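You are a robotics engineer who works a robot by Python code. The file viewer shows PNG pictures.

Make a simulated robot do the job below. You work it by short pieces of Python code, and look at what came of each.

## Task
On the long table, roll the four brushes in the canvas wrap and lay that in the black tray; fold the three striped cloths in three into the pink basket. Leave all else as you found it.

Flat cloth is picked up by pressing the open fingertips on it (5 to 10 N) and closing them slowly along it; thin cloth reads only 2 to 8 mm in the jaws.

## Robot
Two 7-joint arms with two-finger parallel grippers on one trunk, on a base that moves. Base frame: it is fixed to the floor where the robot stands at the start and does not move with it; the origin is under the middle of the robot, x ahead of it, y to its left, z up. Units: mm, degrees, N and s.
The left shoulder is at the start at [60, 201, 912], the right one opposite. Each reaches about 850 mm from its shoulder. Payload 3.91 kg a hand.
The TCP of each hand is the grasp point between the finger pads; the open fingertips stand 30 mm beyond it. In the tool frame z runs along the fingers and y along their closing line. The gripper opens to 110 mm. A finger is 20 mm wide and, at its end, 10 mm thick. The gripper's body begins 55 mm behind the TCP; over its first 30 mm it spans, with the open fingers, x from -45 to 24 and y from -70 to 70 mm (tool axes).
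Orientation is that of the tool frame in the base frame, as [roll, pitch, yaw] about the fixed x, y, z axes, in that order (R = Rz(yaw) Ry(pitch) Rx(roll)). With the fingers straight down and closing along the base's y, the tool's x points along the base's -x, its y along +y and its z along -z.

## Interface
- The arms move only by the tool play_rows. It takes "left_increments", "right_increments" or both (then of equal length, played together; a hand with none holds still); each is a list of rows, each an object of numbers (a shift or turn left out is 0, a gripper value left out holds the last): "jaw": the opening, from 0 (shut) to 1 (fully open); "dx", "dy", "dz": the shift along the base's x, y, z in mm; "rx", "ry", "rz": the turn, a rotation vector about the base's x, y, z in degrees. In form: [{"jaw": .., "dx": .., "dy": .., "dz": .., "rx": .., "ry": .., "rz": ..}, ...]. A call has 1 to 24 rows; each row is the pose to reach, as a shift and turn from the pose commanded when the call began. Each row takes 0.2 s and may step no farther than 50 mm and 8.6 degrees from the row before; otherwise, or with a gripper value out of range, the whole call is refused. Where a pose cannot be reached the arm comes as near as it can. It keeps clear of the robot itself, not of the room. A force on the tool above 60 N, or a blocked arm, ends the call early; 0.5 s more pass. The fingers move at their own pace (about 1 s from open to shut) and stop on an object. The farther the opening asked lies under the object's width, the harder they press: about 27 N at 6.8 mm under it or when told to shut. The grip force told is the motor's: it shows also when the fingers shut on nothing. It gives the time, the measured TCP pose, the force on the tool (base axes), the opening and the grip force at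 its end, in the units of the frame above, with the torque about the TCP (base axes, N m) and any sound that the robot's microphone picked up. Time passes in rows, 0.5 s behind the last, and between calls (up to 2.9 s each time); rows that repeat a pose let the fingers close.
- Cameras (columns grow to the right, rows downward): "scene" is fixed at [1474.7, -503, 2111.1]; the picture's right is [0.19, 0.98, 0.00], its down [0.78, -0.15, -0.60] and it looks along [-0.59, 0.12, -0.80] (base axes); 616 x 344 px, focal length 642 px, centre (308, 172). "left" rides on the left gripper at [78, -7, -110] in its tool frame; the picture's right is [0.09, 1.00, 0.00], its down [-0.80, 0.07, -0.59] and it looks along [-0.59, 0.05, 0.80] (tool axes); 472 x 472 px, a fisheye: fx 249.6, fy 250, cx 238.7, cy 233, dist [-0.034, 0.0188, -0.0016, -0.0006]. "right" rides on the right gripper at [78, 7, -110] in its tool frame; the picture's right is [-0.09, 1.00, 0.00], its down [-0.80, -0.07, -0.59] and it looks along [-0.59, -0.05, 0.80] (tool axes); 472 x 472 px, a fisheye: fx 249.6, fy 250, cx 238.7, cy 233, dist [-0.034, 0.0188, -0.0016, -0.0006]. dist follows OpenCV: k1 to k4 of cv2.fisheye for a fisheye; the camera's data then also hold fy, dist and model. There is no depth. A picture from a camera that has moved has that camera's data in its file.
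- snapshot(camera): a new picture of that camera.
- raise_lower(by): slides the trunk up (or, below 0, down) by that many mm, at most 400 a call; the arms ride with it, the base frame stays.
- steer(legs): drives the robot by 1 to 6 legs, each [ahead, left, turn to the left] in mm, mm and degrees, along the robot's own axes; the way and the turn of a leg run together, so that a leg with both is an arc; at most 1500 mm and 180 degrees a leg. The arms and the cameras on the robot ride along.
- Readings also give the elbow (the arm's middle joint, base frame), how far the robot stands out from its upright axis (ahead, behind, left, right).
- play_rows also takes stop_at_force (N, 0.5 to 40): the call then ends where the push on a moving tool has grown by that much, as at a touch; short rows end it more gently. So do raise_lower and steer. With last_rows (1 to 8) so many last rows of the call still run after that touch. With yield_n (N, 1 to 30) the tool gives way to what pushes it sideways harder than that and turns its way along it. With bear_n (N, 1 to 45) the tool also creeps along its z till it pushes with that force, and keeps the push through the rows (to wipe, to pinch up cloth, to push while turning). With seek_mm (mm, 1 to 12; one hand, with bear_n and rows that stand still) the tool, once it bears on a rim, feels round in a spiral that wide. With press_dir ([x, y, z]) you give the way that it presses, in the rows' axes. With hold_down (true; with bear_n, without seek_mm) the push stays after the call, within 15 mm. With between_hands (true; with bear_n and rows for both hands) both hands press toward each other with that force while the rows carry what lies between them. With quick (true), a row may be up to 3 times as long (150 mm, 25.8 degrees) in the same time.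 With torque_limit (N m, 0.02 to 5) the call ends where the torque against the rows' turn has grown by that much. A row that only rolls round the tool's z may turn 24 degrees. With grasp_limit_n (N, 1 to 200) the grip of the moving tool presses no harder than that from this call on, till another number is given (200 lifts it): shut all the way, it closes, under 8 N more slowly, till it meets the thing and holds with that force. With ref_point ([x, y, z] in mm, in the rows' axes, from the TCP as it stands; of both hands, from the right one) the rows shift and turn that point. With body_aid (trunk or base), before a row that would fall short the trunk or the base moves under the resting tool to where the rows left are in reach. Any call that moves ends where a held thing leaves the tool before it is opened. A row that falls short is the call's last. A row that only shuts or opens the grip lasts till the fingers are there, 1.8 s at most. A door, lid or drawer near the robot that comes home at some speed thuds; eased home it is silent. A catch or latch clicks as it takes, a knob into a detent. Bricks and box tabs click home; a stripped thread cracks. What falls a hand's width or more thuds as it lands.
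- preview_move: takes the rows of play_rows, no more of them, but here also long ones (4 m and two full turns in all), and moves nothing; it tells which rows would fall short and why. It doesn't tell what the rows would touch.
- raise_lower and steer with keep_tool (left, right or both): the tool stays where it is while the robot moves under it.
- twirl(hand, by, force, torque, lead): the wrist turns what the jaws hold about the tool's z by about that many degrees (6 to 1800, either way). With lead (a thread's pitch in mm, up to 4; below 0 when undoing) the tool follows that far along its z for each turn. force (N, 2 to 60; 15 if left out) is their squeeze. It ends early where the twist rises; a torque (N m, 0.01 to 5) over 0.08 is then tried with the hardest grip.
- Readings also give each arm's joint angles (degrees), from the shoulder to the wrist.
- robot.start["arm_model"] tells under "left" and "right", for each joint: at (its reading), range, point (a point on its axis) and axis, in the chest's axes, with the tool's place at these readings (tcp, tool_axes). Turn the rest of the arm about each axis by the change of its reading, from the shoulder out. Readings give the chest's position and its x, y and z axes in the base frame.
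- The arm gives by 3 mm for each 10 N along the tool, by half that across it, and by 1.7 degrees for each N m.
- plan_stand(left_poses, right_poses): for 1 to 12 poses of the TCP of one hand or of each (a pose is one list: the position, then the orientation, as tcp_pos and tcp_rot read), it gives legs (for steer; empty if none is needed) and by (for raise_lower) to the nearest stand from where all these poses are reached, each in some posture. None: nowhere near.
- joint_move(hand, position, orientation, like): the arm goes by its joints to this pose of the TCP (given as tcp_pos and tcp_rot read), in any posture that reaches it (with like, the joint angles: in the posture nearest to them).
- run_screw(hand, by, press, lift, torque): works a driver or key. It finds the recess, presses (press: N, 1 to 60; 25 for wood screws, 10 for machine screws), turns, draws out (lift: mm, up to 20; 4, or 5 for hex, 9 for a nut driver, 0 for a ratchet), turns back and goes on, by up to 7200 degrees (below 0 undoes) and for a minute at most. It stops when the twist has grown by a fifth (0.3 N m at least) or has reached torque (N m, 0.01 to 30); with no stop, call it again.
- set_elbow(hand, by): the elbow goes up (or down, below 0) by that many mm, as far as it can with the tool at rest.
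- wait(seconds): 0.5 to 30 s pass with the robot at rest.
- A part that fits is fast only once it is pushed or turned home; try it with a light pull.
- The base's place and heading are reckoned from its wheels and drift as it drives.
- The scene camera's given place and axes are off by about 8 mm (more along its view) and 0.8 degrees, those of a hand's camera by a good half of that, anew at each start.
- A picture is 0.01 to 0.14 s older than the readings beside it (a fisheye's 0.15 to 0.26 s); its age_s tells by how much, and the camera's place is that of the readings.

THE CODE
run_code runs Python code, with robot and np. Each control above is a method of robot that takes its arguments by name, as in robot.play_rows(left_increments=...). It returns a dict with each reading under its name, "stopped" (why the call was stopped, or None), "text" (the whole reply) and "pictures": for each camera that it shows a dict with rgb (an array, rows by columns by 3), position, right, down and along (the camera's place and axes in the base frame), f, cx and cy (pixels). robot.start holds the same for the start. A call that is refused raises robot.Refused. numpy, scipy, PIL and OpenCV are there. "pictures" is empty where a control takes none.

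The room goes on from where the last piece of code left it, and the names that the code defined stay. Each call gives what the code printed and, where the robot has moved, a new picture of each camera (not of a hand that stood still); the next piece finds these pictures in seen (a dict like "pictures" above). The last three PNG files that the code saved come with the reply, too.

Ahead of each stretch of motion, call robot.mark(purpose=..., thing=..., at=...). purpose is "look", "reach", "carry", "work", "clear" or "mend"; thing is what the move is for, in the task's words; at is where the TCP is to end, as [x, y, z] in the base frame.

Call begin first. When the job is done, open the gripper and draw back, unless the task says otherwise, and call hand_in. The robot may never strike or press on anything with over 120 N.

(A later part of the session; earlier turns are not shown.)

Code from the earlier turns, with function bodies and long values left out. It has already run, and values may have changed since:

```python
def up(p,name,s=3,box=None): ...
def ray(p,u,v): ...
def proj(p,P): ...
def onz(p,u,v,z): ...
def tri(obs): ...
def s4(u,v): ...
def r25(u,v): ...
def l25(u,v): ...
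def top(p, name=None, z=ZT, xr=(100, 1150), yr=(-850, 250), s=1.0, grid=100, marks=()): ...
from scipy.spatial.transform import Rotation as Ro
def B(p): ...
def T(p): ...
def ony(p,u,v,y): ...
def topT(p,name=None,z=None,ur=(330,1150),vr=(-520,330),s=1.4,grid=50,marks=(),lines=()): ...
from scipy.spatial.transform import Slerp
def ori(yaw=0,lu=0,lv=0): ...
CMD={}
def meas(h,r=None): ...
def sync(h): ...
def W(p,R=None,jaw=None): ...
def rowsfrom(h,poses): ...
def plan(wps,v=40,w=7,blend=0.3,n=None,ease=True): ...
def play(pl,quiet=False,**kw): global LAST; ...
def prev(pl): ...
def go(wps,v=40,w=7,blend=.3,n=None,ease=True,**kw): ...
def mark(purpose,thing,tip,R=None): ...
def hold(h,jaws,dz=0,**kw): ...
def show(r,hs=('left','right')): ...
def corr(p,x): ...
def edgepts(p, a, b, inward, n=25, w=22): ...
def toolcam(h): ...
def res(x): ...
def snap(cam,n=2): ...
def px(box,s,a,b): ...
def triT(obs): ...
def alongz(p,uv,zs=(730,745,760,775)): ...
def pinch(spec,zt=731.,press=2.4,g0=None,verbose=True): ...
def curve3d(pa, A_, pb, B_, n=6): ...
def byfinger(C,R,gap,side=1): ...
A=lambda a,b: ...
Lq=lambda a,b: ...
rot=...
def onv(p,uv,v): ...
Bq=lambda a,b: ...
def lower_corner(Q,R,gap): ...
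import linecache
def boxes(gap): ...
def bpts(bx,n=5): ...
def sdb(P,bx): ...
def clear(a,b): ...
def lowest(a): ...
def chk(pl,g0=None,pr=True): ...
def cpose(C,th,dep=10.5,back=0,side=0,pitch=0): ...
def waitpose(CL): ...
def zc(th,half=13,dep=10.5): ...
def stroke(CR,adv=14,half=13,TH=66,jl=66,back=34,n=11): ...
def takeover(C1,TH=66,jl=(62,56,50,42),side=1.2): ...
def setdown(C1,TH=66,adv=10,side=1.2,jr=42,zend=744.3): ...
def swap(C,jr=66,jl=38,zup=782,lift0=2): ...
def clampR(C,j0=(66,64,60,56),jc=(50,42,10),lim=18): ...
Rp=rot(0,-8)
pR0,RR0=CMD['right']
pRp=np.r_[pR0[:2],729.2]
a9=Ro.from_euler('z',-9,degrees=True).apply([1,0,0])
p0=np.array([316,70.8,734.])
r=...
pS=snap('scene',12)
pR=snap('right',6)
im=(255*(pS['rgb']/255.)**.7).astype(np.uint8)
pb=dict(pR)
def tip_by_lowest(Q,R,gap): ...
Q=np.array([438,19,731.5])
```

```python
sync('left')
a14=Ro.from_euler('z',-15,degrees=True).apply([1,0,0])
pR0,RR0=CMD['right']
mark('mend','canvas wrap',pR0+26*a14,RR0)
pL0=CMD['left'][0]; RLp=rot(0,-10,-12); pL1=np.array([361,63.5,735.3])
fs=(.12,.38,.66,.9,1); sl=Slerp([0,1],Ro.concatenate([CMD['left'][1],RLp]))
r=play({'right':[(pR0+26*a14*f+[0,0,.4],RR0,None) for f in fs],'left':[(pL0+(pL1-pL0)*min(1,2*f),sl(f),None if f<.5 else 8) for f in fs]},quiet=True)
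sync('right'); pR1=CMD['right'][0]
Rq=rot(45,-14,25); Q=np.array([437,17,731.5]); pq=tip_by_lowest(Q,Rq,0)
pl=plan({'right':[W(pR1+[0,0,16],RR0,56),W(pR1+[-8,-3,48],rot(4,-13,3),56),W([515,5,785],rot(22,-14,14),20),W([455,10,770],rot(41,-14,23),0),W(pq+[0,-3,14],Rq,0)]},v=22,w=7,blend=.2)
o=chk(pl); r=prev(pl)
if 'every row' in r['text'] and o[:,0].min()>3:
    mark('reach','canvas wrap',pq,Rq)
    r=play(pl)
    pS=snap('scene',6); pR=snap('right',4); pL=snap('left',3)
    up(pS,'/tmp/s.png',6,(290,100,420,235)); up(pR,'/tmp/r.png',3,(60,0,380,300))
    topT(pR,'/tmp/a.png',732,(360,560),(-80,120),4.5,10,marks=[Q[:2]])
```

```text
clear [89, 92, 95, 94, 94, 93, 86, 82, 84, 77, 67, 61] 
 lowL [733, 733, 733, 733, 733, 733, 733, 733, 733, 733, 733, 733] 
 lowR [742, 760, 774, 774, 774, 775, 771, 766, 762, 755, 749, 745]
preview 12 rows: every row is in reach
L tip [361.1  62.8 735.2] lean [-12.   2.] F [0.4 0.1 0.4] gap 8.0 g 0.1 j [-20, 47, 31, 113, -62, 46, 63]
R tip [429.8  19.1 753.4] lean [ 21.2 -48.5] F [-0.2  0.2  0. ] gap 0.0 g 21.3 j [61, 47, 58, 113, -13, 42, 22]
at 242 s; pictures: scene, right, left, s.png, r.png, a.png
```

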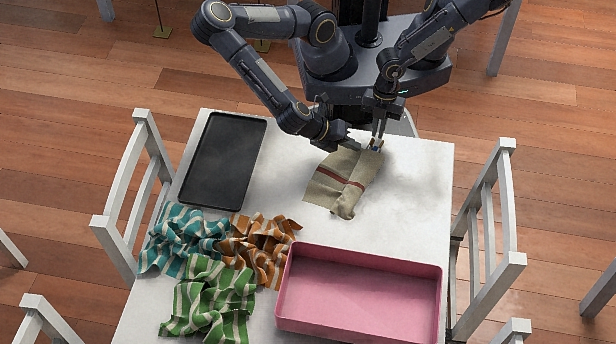

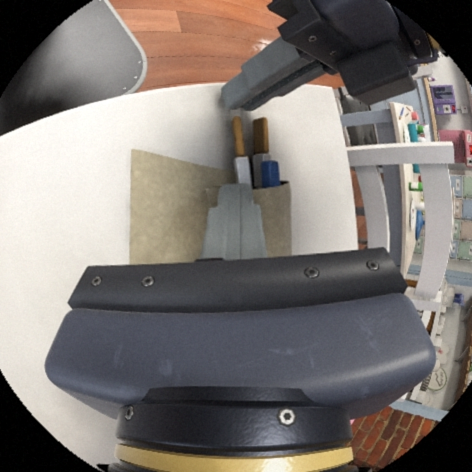

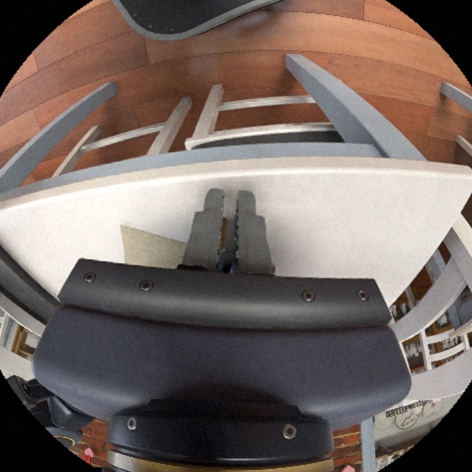

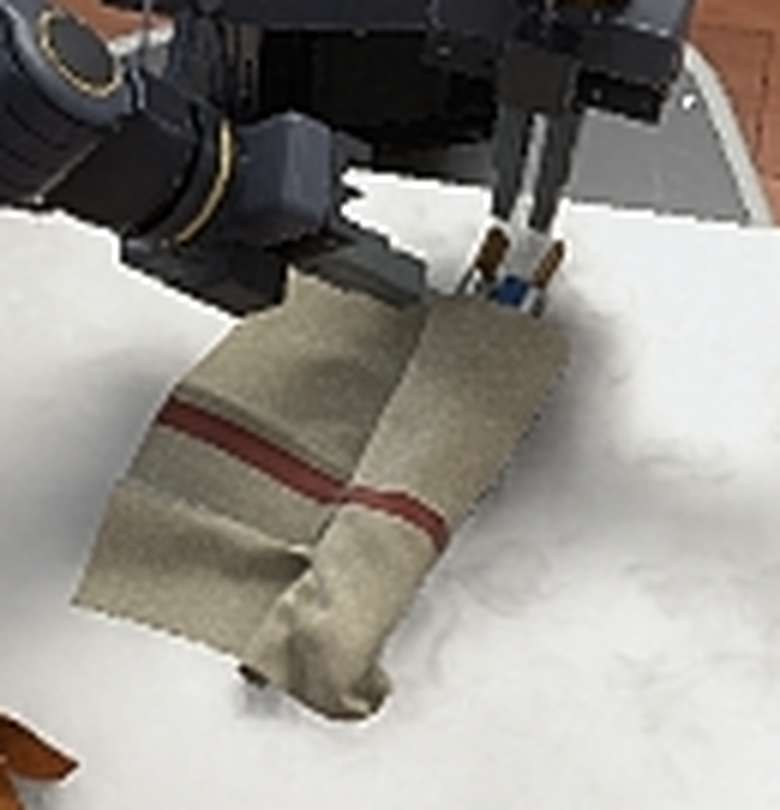

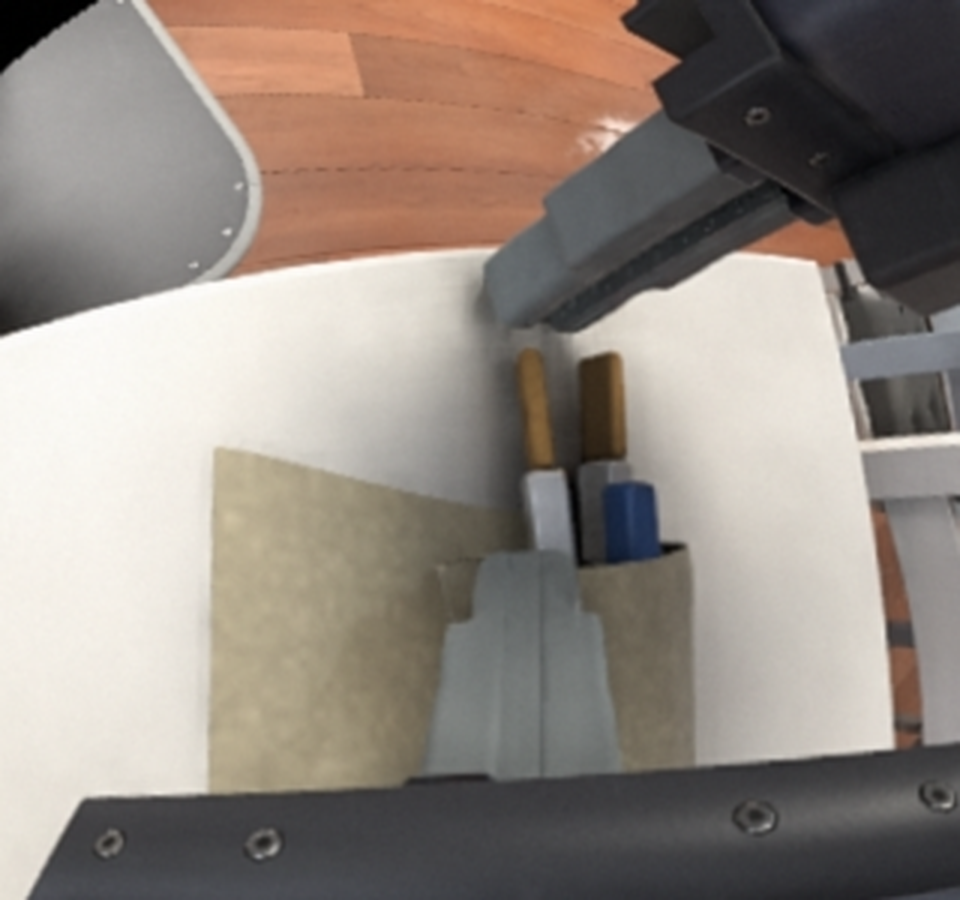

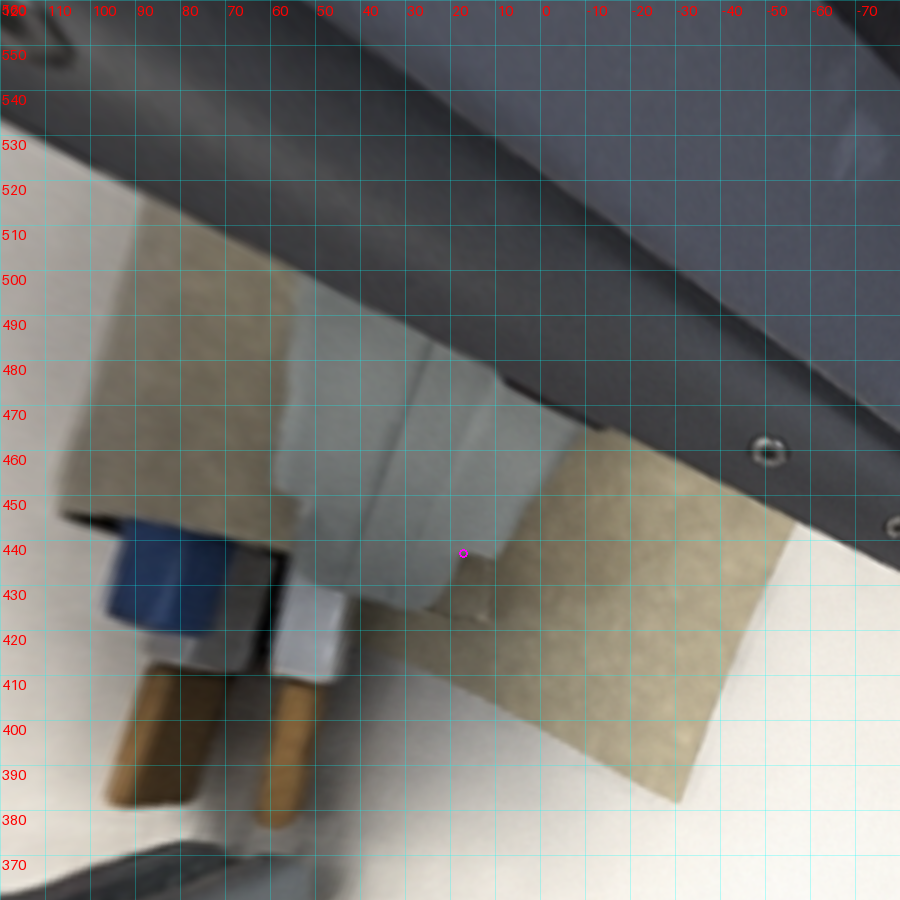

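```python
b=(60,0); bs=(290,100)
print('B tip',triT([(pR,px(b,3,530,350)),(pS,px(bs,6,497,230))]),'A tip',triT([(pR,px(b,3,615,354)),(pS,px(bs,6,558,241))]),'C',triT([(pR,px(b,3,640,483)),(pS,px(bs,6,514,280))]))
sync('right')
pq=tip_by_lowest([436,16,731.5],Rq,0)
r=play({'right':[(pq+[0,0,z],Rq,None) for z in (8,3,0,-1.5,-3,-4.5)],'left':[(np.array([362+z*.3,67.5,735.3]),RLp,13) for z in range(6)]},stop_at_force=4)
print(CMD['right'][0]-pq)
```

```text
B tip (array([377.4,  52.6, 739.2]), [0.3, 0.3]) A tip (array([382.1,  81.3, 742.8]), [0.7, 0.7]) C (array([417.6,  64.3, 753.3]), [0.1, 0.1])
L tip [363.5  67.3 735.3] lean [-11.9   2. ] F [0.2 0.1 0.3] gap 12.8 g 0.0 j [-20, 47, 31, 113, -62, 46, 62]
R tip [428.1  21.5 740.4] lean [ 21.9 -48.7] F [0.2 0.1 2.1] gap 0.0 g 20.9 j [60, 49, 56, 113, -14, 41, 22]
  | stopped in row 6 (right hand): the force on the tool changed by as much as was asked; the commanded pose now lies on the row's line, as far along as the tool got
[-0.02964136 -0.27163314 -0.7612191 ]
at 244 s; pictures: scene, right, left
```

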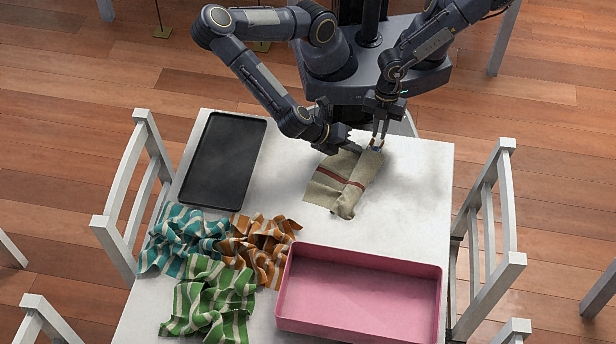

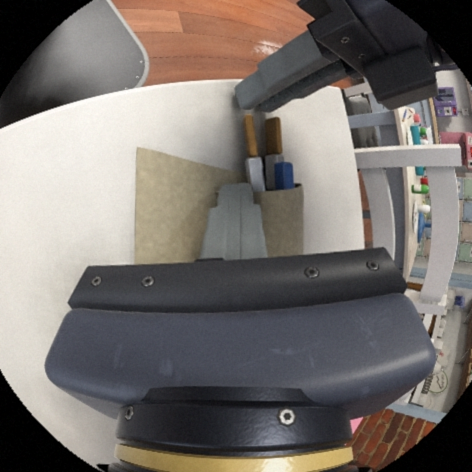

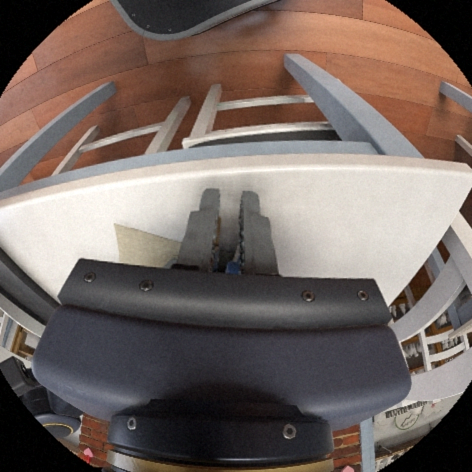

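```python
pRh=CMD['right'][0]+[0,0,-1.6]
a13=Ro.from_euler('z',-13,degrees=True).apply([1,0,0])
p0=np.array([363.5,68,735.0])
mark('mend','brushes',p0+66*a13,RLp)
r=play({'right':[(pRh,Rq,None)]*6,'left':[(p0+s*a13,RLp,None) for s in (2,8,16,24,32,35)]})
pS=snap('scene',1); pR=snap('right',1)
up(pS,'/tmp/s.png',6,(290,100,420,235)); up(pR,'/tmp/r.png',4,(120,60,340,270))
```

```text
L tip [397.2  59.8 734.8] lean [-11.9   2.3] F [0.1 0.  0.3] gap 12.8 g 0.1 j [-20, 51, 30, 106, -60, 48, 58]
R tip [428.   21.6 740.1] lean [ 21.9 -48.7] F [ 0.4 -0.6  5.1] gap 0.0 g 20.9 j [60, 49, 56, 113, -14, 41, 22]
at 246 s; pictures: scene, left, s.png, r.png
```

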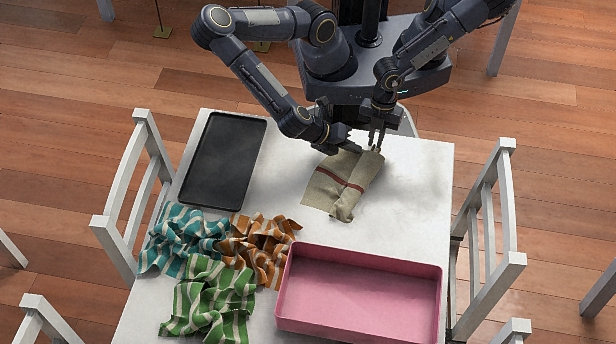

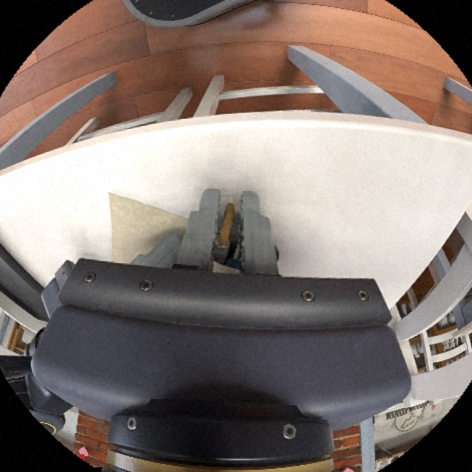

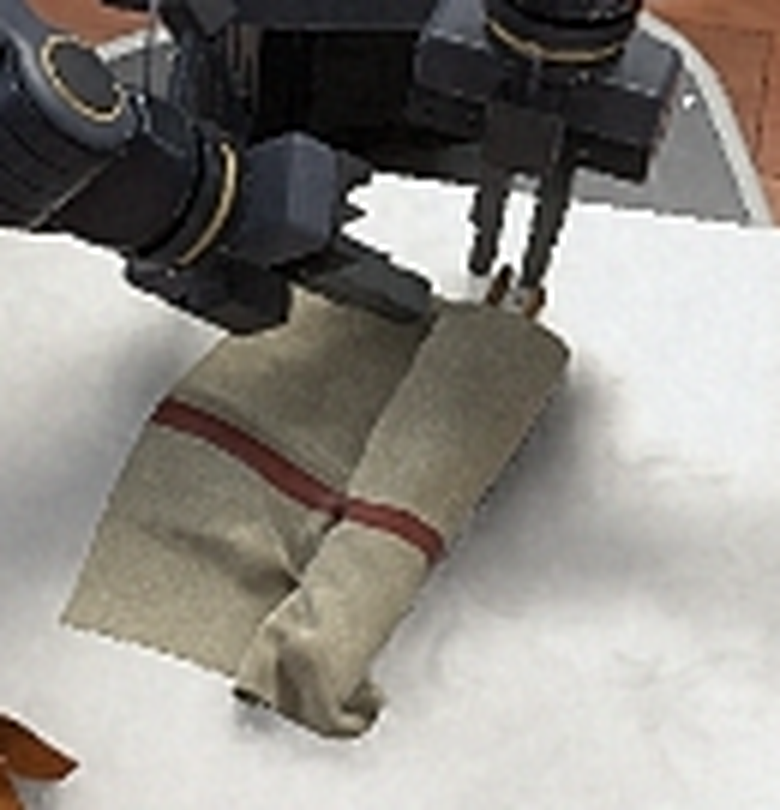

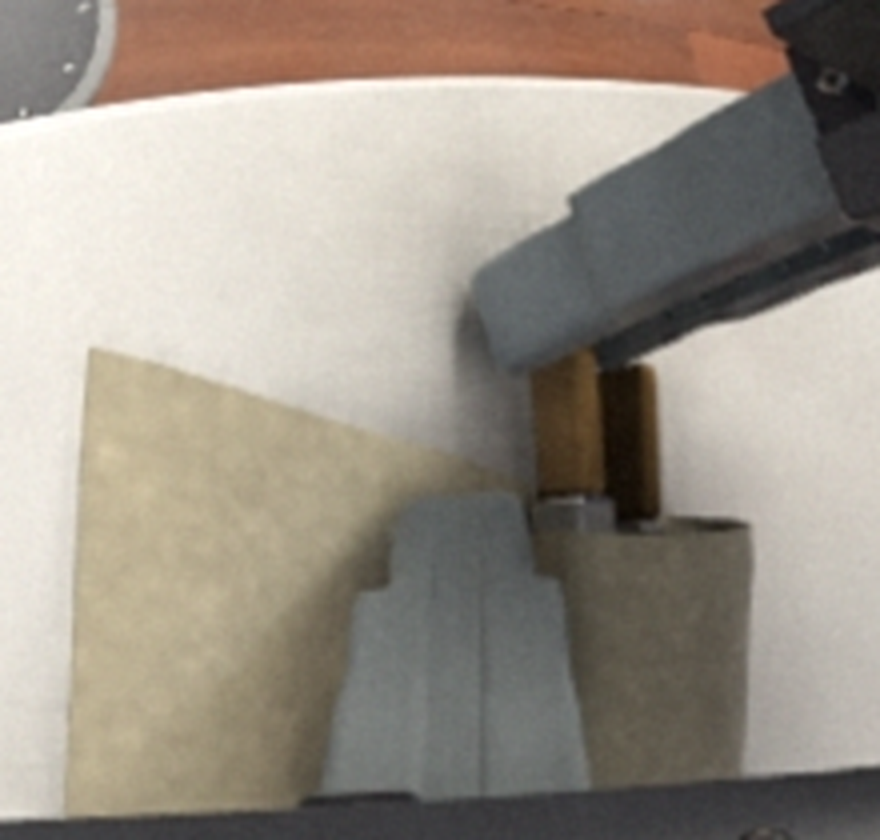

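```python
pS=snap('scene',6); pL=snap('left',3)
b=(120,60)
print('B',triT([(pR,px(b,4,590,350)),(pL,(231,203))]),'A',triT([(pR,px(b,4,647,366)),(pS,px(bs,6,541,288))]),'Bf',triT([(pR,px(b,4,588,498)),(pL,(226,245))]))
up(pL,'/tmp/l.png',8,(185,175,290,280))
print('mouth',[alongz(pR,px(b,4,*ab),(735,745,755)) for ab in [(540,530),(660,532),(750,524)]])
```

```text
B (array([402.1,  63.2, 737.4]), [3.3, 3.3]) A (array([410.4,  77.1, 742.1]), [0.1, 0.1]) Bf (array([432. ,  54.1, 741.9]), [2.5, 2.5])
mouth [[[434.0, 44.0, 735.0], [431.0, 34.0, 745.0], [428.0, 24.0, 755.0]], [[445.0, 79.0, 735.0], [441.0, 66.0, 745.0], [437.0, 53.0, 755.0]], [[454.0, 114.0, 735.0], [450.0, 98.0, 745.0], [445.0, 83.0, 755.0]]]
at 246 s; pictures: l.png
```

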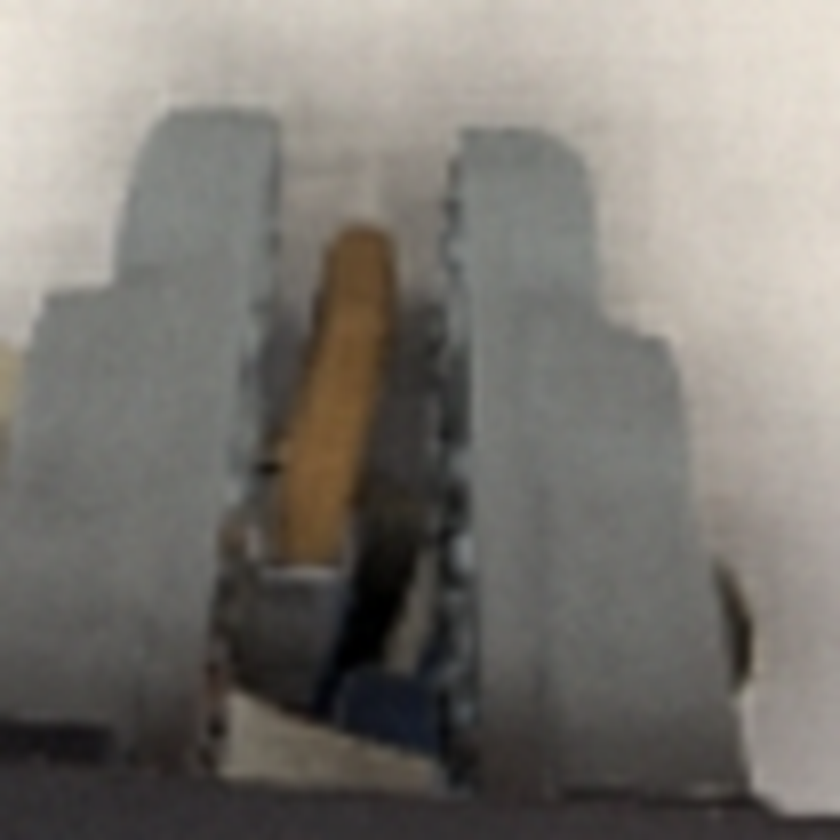

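```python
sync('left'); pl0=CMD['left'][0]
RLp2=rot(0,-14,-13)
a16=Ro.from_euler('z',-16,degrees=True).apply([1,0,0])
p1=np.array([386,71.5,735.0])
print(clear((p1+56*a16,RLp2,4),(pRh,Rq,0)),p1+56*a16)
r=play({'left':[(pl0+[-6,1,0],RLp,None),(pl0+[-11,3,0],RLp,None),(p1+[-1,-3,0],RLp2,4),(p1,RLp2,4),(p1+[2,0,0],RLp2,4)]})
mark('mend','brushes',p1+56*a16,RLp2)
r=play({'left':[(p1+s*a16,RLp2,None) for s in (6,14,24,34,44,52,56)]},stop_at_force=5)
pS=snap('scene',1); pR=snap('right',1); pL=snap('left',1)
up(pS,'/tmp/s.png',6,(290,100,420,235)); up(pR,'/tmp/r.png',4,(120,60,340,270)); up(pL,'/tmp/l.png',5,(150,150,320,290))
```

```text
6.496102005054269 [439.83065497  56.06430807 735.        ]
L tip [388.4  71.3 734.6] lean [-12.7   3. ] F [ 0.2 -0.   0.3] gap 3.8 g 0.0 j [-18, 49, 31, 109, -62, 46, 54]
R tip [428.   21.6 740.1] lean [ 21.9 -48.7] F [ 0.1 -0.4  5.2] gap 0.0 g 21.1 j [60, 49, 56, 113, -14, 41, 21]
L tip [439.9  56.6 734.9] lean [-12.7   3. ] F [0.2 0.2 0.4] gap 3.8 g 0.1 j [-19, 55, 31, 97, -60, 50, 48]
R tip [428.1  21.7 740.1] lean [ 21.9 -48.7] F [ 0.2 -0.3  4.8] gap 0.0 g 21.4 j [60, 49, 56, 113, -14, 41, 22]
at 250 s; pictures: scene, left, s.png, r.png, l.png
```

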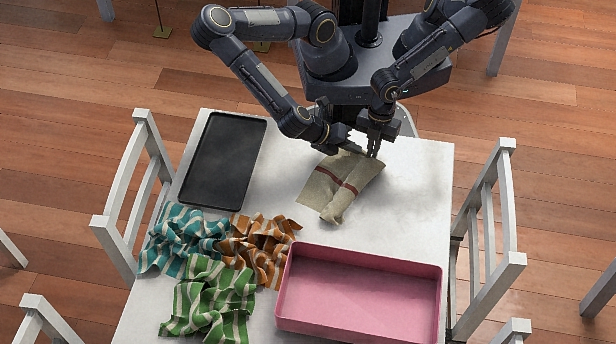

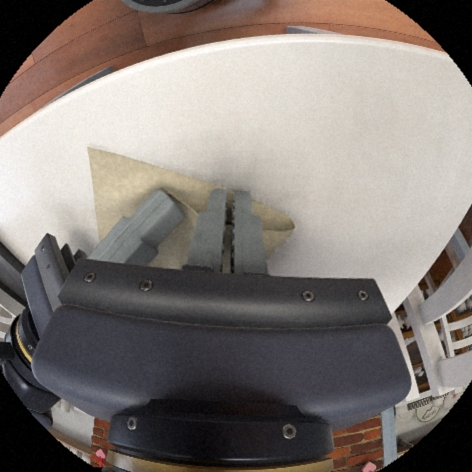

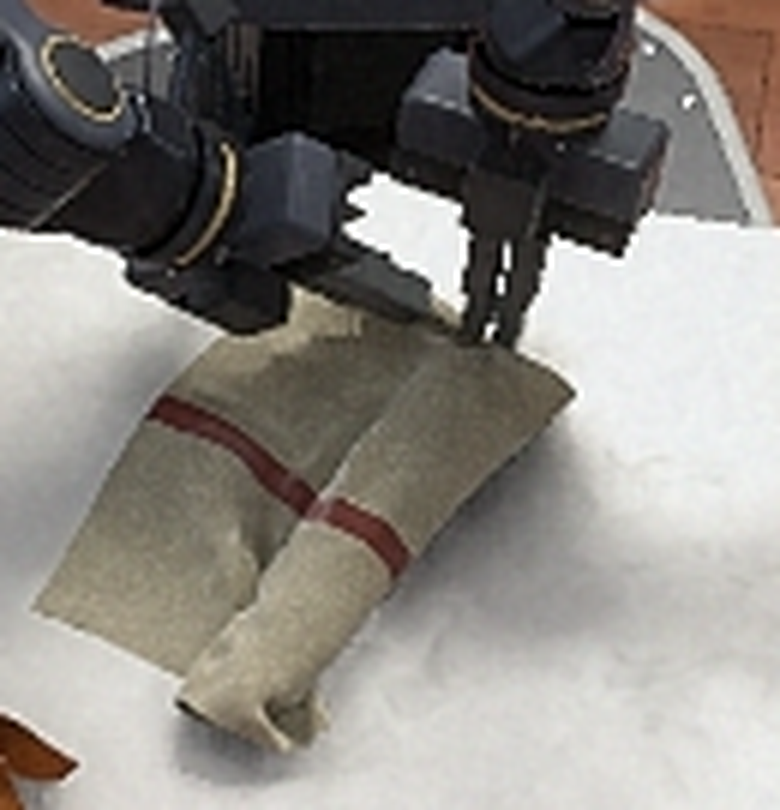

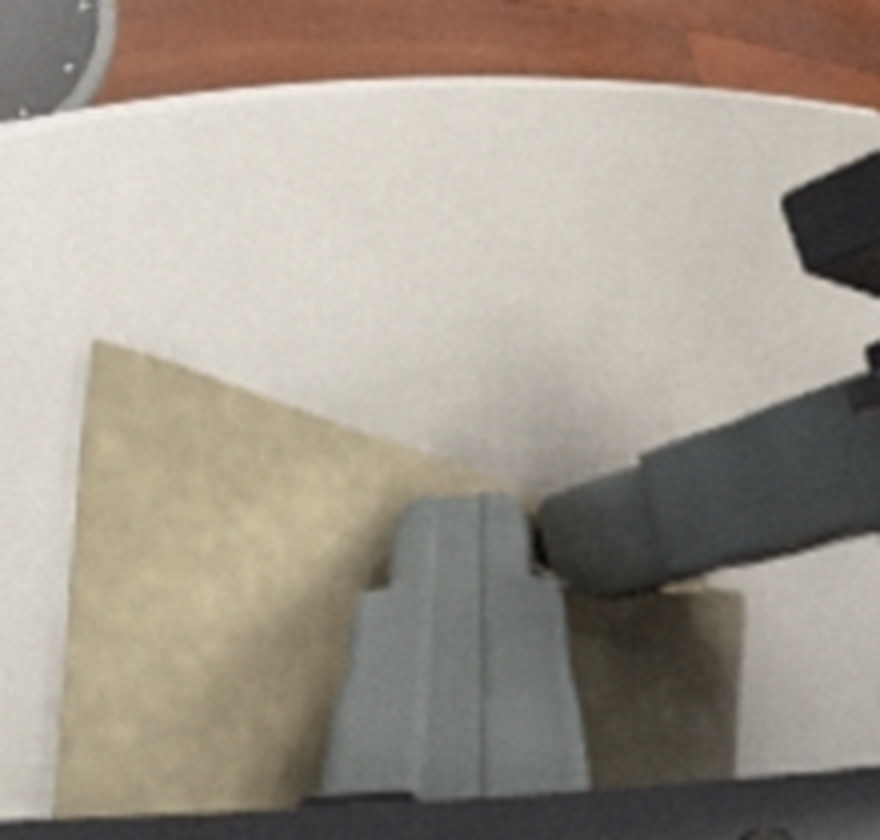

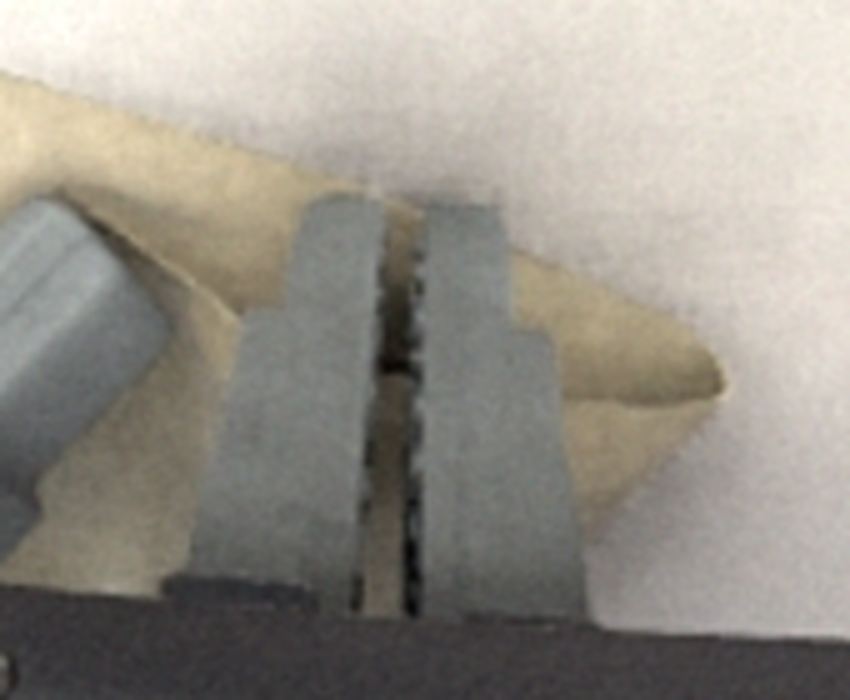

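```python
sync('left'); sync('right')
pL0=CMD['left'][0]; pR0=CMD['right'][0]
mark('clear','canvas wrap',[400,50,790],RLp2)
pl=plan({'left':[W(pL0-16*a16+[0,0,4],RLp2),W(pL0-30*a16+[0,0,25],rot(0,-18,-14),20),W([408,62,790],rot(0,-22,-15),30)],
         'right':[W(pR0+[0,-5,8],Rq),W([470,-30,780],rot(38,-18,20),16),W([575,-75,800],rot(20,-22,10),30)]},v=28,w=7,blend=.25)
o=chk(pl); r=prev(pl)
if 'every row' in r['text'] and o[:,0].min()>3:
    r=play(pl)
    pS=snap('scene',8); pR=snap('right',4); pL=snap('left',4)
    up(pR,'/tmp/r.png',3,(100,0,420,290)); up(pL,'/tmp/l.png',5,(130,150,330,290))
    topT(pS,'/tmp/b.png',735,(350,720),(-150,130),3,20)
```

```text
clear [22, 37, 61, 87, 100, 110, 120, 128, 132] 
 lowL [736, 744, 752, 759, 766, 773, 780, 785, 787] 
 lowR [737, 748, 759, 767, 773, 778, 784, 788, 790]
preview 9 rows: every row is in reach
L tip [407.9  61.9 790.2] lean [-13.7   5.7] F [-0.1 -0.1  0.4] gap 31.0 g 0.2 j [-15, 46, 38, 104, -56, 52, 39]
R tip [574.9 -74.9 798. ] lean [  2.4 -22.2] F [0.  0.5 0.1] gap 30.1 g 0.0 j [45, 35, 44, 89, -24, 61, 44]
at 253 s; pictures: scene, right, left, r.png, l.png, b.png
```

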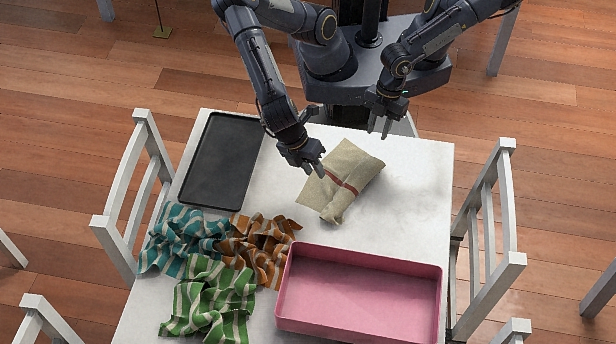

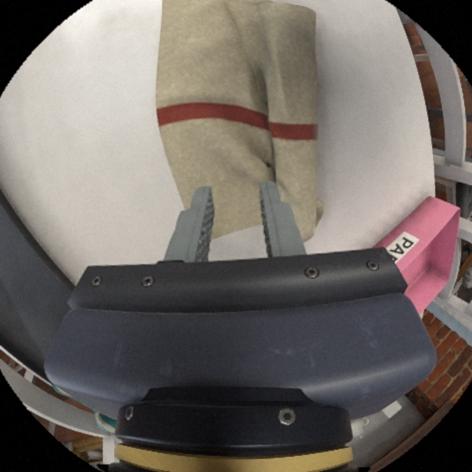

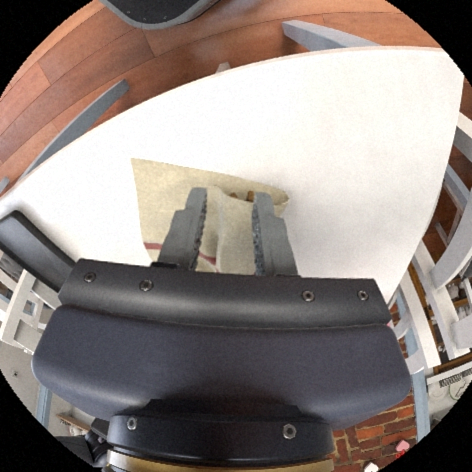

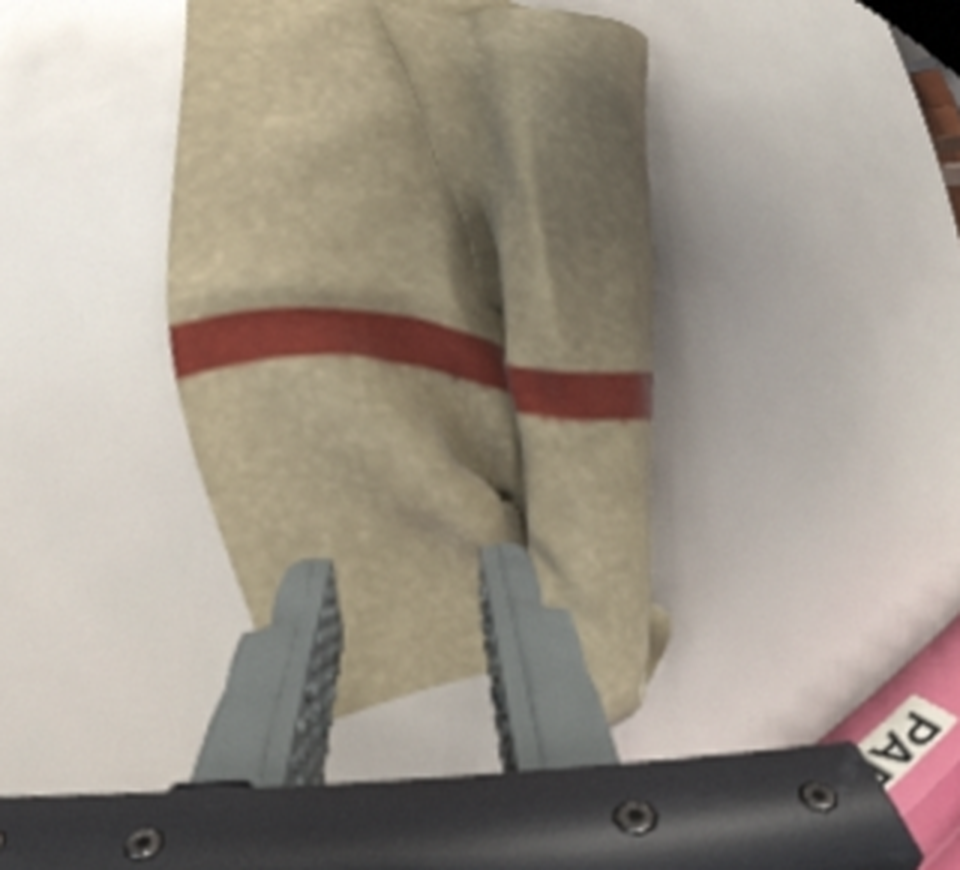

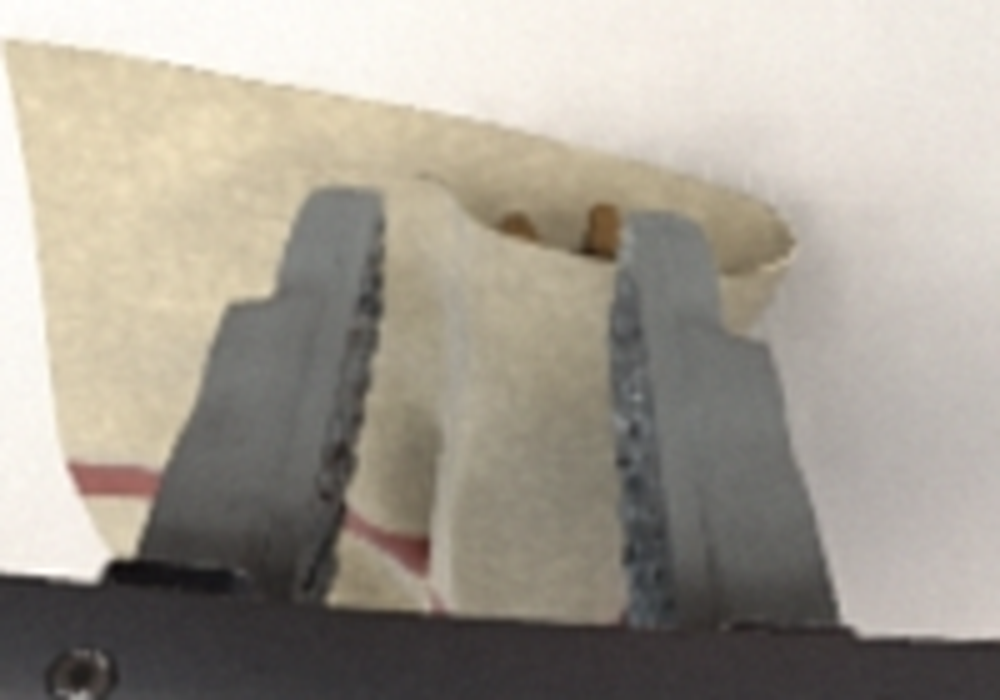

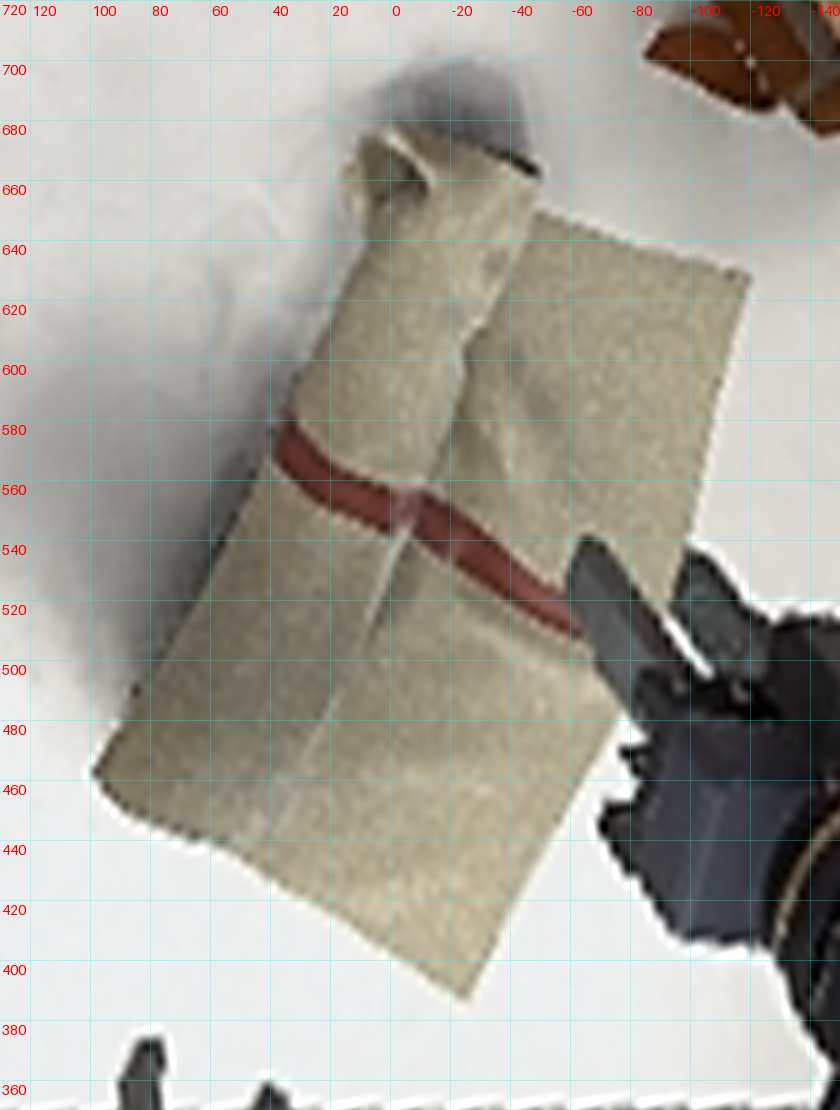

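```python
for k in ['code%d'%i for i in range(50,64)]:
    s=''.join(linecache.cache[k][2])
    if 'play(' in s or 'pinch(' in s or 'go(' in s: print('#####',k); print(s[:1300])
topT(pR,'/tmp/a.png',731,(400,700),(-150,110),3.4,10)
topT(pL,'/tmp/c.png',731,(370,560),(-100,120),4,10)
```

```text
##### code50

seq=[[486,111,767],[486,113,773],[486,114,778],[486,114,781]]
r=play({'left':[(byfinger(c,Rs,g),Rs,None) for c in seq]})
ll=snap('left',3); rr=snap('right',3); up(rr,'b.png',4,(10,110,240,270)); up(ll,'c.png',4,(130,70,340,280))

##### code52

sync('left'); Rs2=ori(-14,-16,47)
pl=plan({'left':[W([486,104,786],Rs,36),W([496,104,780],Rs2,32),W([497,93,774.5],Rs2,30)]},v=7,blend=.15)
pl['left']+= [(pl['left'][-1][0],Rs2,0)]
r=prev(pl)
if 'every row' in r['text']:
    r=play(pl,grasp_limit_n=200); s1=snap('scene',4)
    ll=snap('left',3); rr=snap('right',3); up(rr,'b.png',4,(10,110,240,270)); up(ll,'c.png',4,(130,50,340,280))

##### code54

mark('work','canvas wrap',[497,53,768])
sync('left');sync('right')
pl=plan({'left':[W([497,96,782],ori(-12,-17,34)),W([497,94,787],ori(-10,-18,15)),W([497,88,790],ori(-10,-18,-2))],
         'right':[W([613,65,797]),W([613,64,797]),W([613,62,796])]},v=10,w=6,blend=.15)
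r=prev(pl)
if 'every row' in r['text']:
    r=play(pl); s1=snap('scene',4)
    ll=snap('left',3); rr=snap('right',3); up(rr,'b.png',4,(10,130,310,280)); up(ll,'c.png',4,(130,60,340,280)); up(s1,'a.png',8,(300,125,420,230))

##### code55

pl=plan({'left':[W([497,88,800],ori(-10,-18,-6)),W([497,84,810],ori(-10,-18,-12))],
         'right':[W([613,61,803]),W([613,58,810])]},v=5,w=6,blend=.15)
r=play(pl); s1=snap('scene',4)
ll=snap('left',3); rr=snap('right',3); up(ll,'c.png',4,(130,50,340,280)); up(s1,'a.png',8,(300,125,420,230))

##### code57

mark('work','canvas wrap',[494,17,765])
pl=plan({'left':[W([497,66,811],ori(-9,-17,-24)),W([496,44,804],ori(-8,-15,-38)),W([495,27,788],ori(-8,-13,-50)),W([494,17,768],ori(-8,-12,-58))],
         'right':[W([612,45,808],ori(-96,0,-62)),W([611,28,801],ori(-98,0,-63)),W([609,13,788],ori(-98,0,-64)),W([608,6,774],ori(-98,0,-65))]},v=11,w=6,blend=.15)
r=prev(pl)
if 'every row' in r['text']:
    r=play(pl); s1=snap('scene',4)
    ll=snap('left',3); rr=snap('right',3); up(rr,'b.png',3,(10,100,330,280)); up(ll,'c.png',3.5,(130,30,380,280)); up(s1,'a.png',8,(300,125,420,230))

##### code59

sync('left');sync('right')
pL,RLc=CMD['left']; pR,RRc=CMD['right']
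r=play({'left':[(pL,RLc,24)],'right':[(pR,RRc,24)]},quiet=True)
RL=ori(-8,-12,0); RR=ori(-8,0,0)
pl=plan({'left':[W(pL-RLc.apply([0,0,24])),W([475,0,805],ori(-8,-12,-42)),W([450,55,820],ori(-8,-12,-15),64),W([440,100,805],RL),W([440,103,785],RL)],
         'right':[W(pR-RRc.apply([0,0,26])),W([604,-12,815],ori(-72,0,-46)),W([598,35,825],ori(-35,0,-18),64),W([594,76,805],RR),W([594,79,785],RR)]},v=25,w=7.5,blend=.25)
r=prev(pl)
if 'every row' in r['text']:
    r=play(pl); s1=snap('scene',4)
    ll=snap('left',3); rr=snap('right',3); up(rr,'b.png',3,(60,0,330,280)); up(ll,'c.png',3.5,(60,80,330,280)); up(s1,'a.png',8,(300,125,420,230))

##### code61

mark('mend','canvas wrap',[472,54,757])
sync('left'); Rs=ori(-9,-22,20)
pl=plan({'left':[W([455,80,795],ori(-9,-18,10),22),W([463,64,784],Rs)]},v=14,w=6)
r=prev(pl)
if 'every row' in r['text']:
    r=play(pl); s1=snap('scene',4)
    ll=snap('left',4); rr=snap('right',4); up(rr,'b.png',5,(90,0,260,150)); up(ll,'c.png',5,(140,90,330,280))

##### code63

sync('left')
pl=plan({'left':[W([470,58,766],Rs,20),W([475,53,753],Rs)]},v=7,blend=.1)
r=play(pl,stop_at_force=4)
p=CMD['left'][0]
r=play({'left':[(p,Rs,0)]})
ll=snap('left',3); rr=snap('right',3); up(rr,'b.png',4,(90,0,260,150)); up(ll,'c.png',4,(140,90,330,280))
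at 253 s; pictures: a.png, c.png
```

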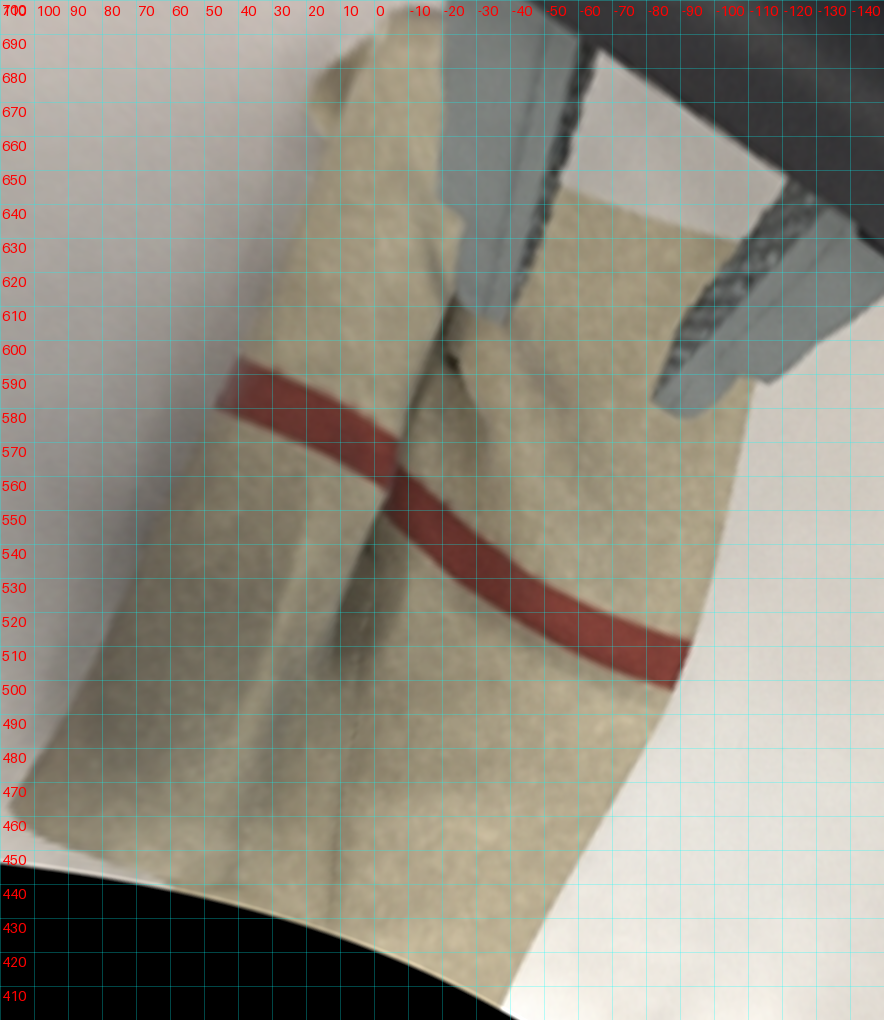

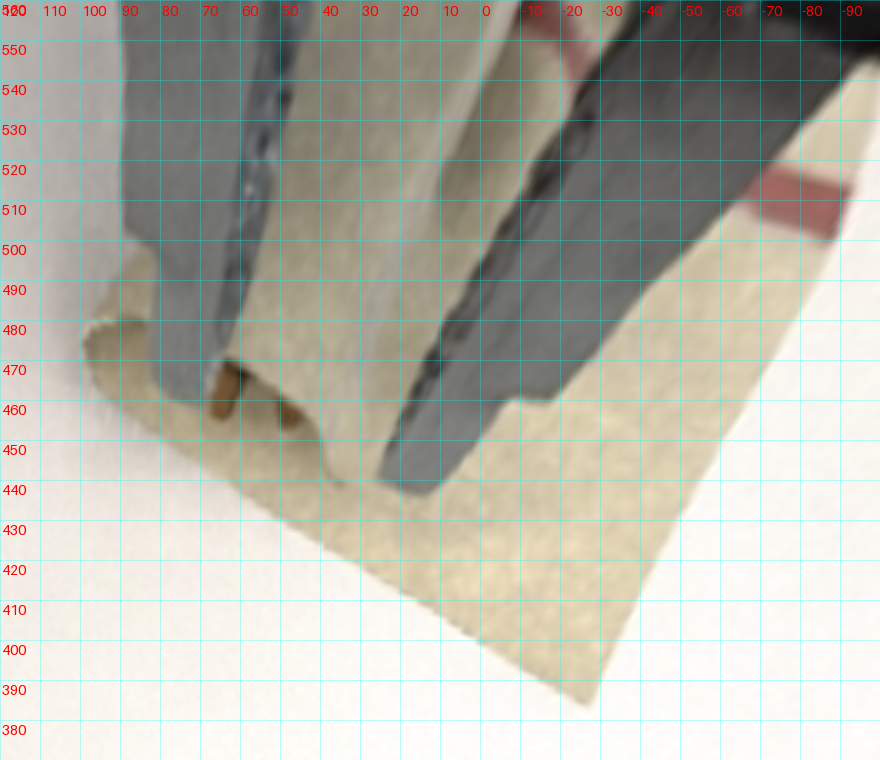

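```python
def pinch2(spec,zt=731.,press=2.4,g0=30,step=4.5):
    "spec {hand:(u,v,R,side)}: press and close, one finger (side) or none (0) standing still at u,v"
    pl={}
    for h,(u,v,R,side) in spec.items():
        sync(h); z0=CMD[h][0][2]; g=g0
        zs=[z0+(zt+2-z0)*f for f in (.55,1)]+[zt-.8,zt-press]
        js=list(np.linspace(g,13,max(3,int(round((g-13)/step))+1))[1:])+[0,0]
        # the jaws lag the order by about one row
        gs=[g]+js[:-2]+[3]; gs[-2]=11
        pl[h]=[(byfinger([u,v,z],R,g,side),R,None) for z in zs]+[(byfinger([u,v,zt-press-.02*(i+1)],R,gg,side),R,j) for i,(j,gg) in enumerate(zip(js,gs))]
    return play(pl,grasp_limit_n=200)
sync('left'); sync('right')
RLa=ori(63); RRa=ori(78)
cL=np.array([420,-46.])+3*np.array([.454,.891]); cR=np.array([587,-112.])+3*np.array([.208,.978])
hL=byfinger([*cL,742],RLa,30,-1); hR=byfinger([*cR,742],RRa,30,1)
mark('reach','canvas wrap',hL,RLa)
pl=plan({'left':[W(hL+[0,25,42],ori(35,-5,2),30),W(hL,RLa,30)],'right':[W(hR+[0,8,38],ori(48,2,-6),30),W(hR,RRa,30)]},v=25,w=8,blend=.4)
o=chk(pl); r=prev(pl)
if 'every row' in r['text'] and o[:,0].min()>5:
    r=play(pl)
    pR=snap('right',2); pL=snap('left',2)
    topT(pR,'/tmp/a.png',731,(530,660),(-160,-50),6,10,marks=[cR]); topT(pL,'/tmp/c.png',731,(360,490),(-100,10),6,10,marks=[cL])
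```

```text
clear [129, 128, 122, 119, 119, 121, 117, 109, 104, 100, 98, 95, 89, 85, 83] 
 lowL [787, 786, 785, 785, 784, 783, 783, 782, 782, 779, 771, 761, 752, 745, 742] 
 lowR [787, 786, 785, 784, 783, 782, 780, 779, 778, 775, 768, 759, 751, 745, 742]
preview 15 rows: every row is in reach
L tip [408.6 -36.4 741.4] lean [-0.3 -0.1] F [ 0.1 -0.1  0.1] gap 31.0 g 0.0 j [-39, 61, 20, 82, -35, 61, 117]
R tip [ 602.3 -112.   742. ] lean [-0.2 -0.4] F [-0.1  0.2 -0.2] gap 30.1 g 0.0 j [42, 46, 49, 86, -58, 71, -35]
at 256 s; pictures: scene, right, left, a.png, c.png
```

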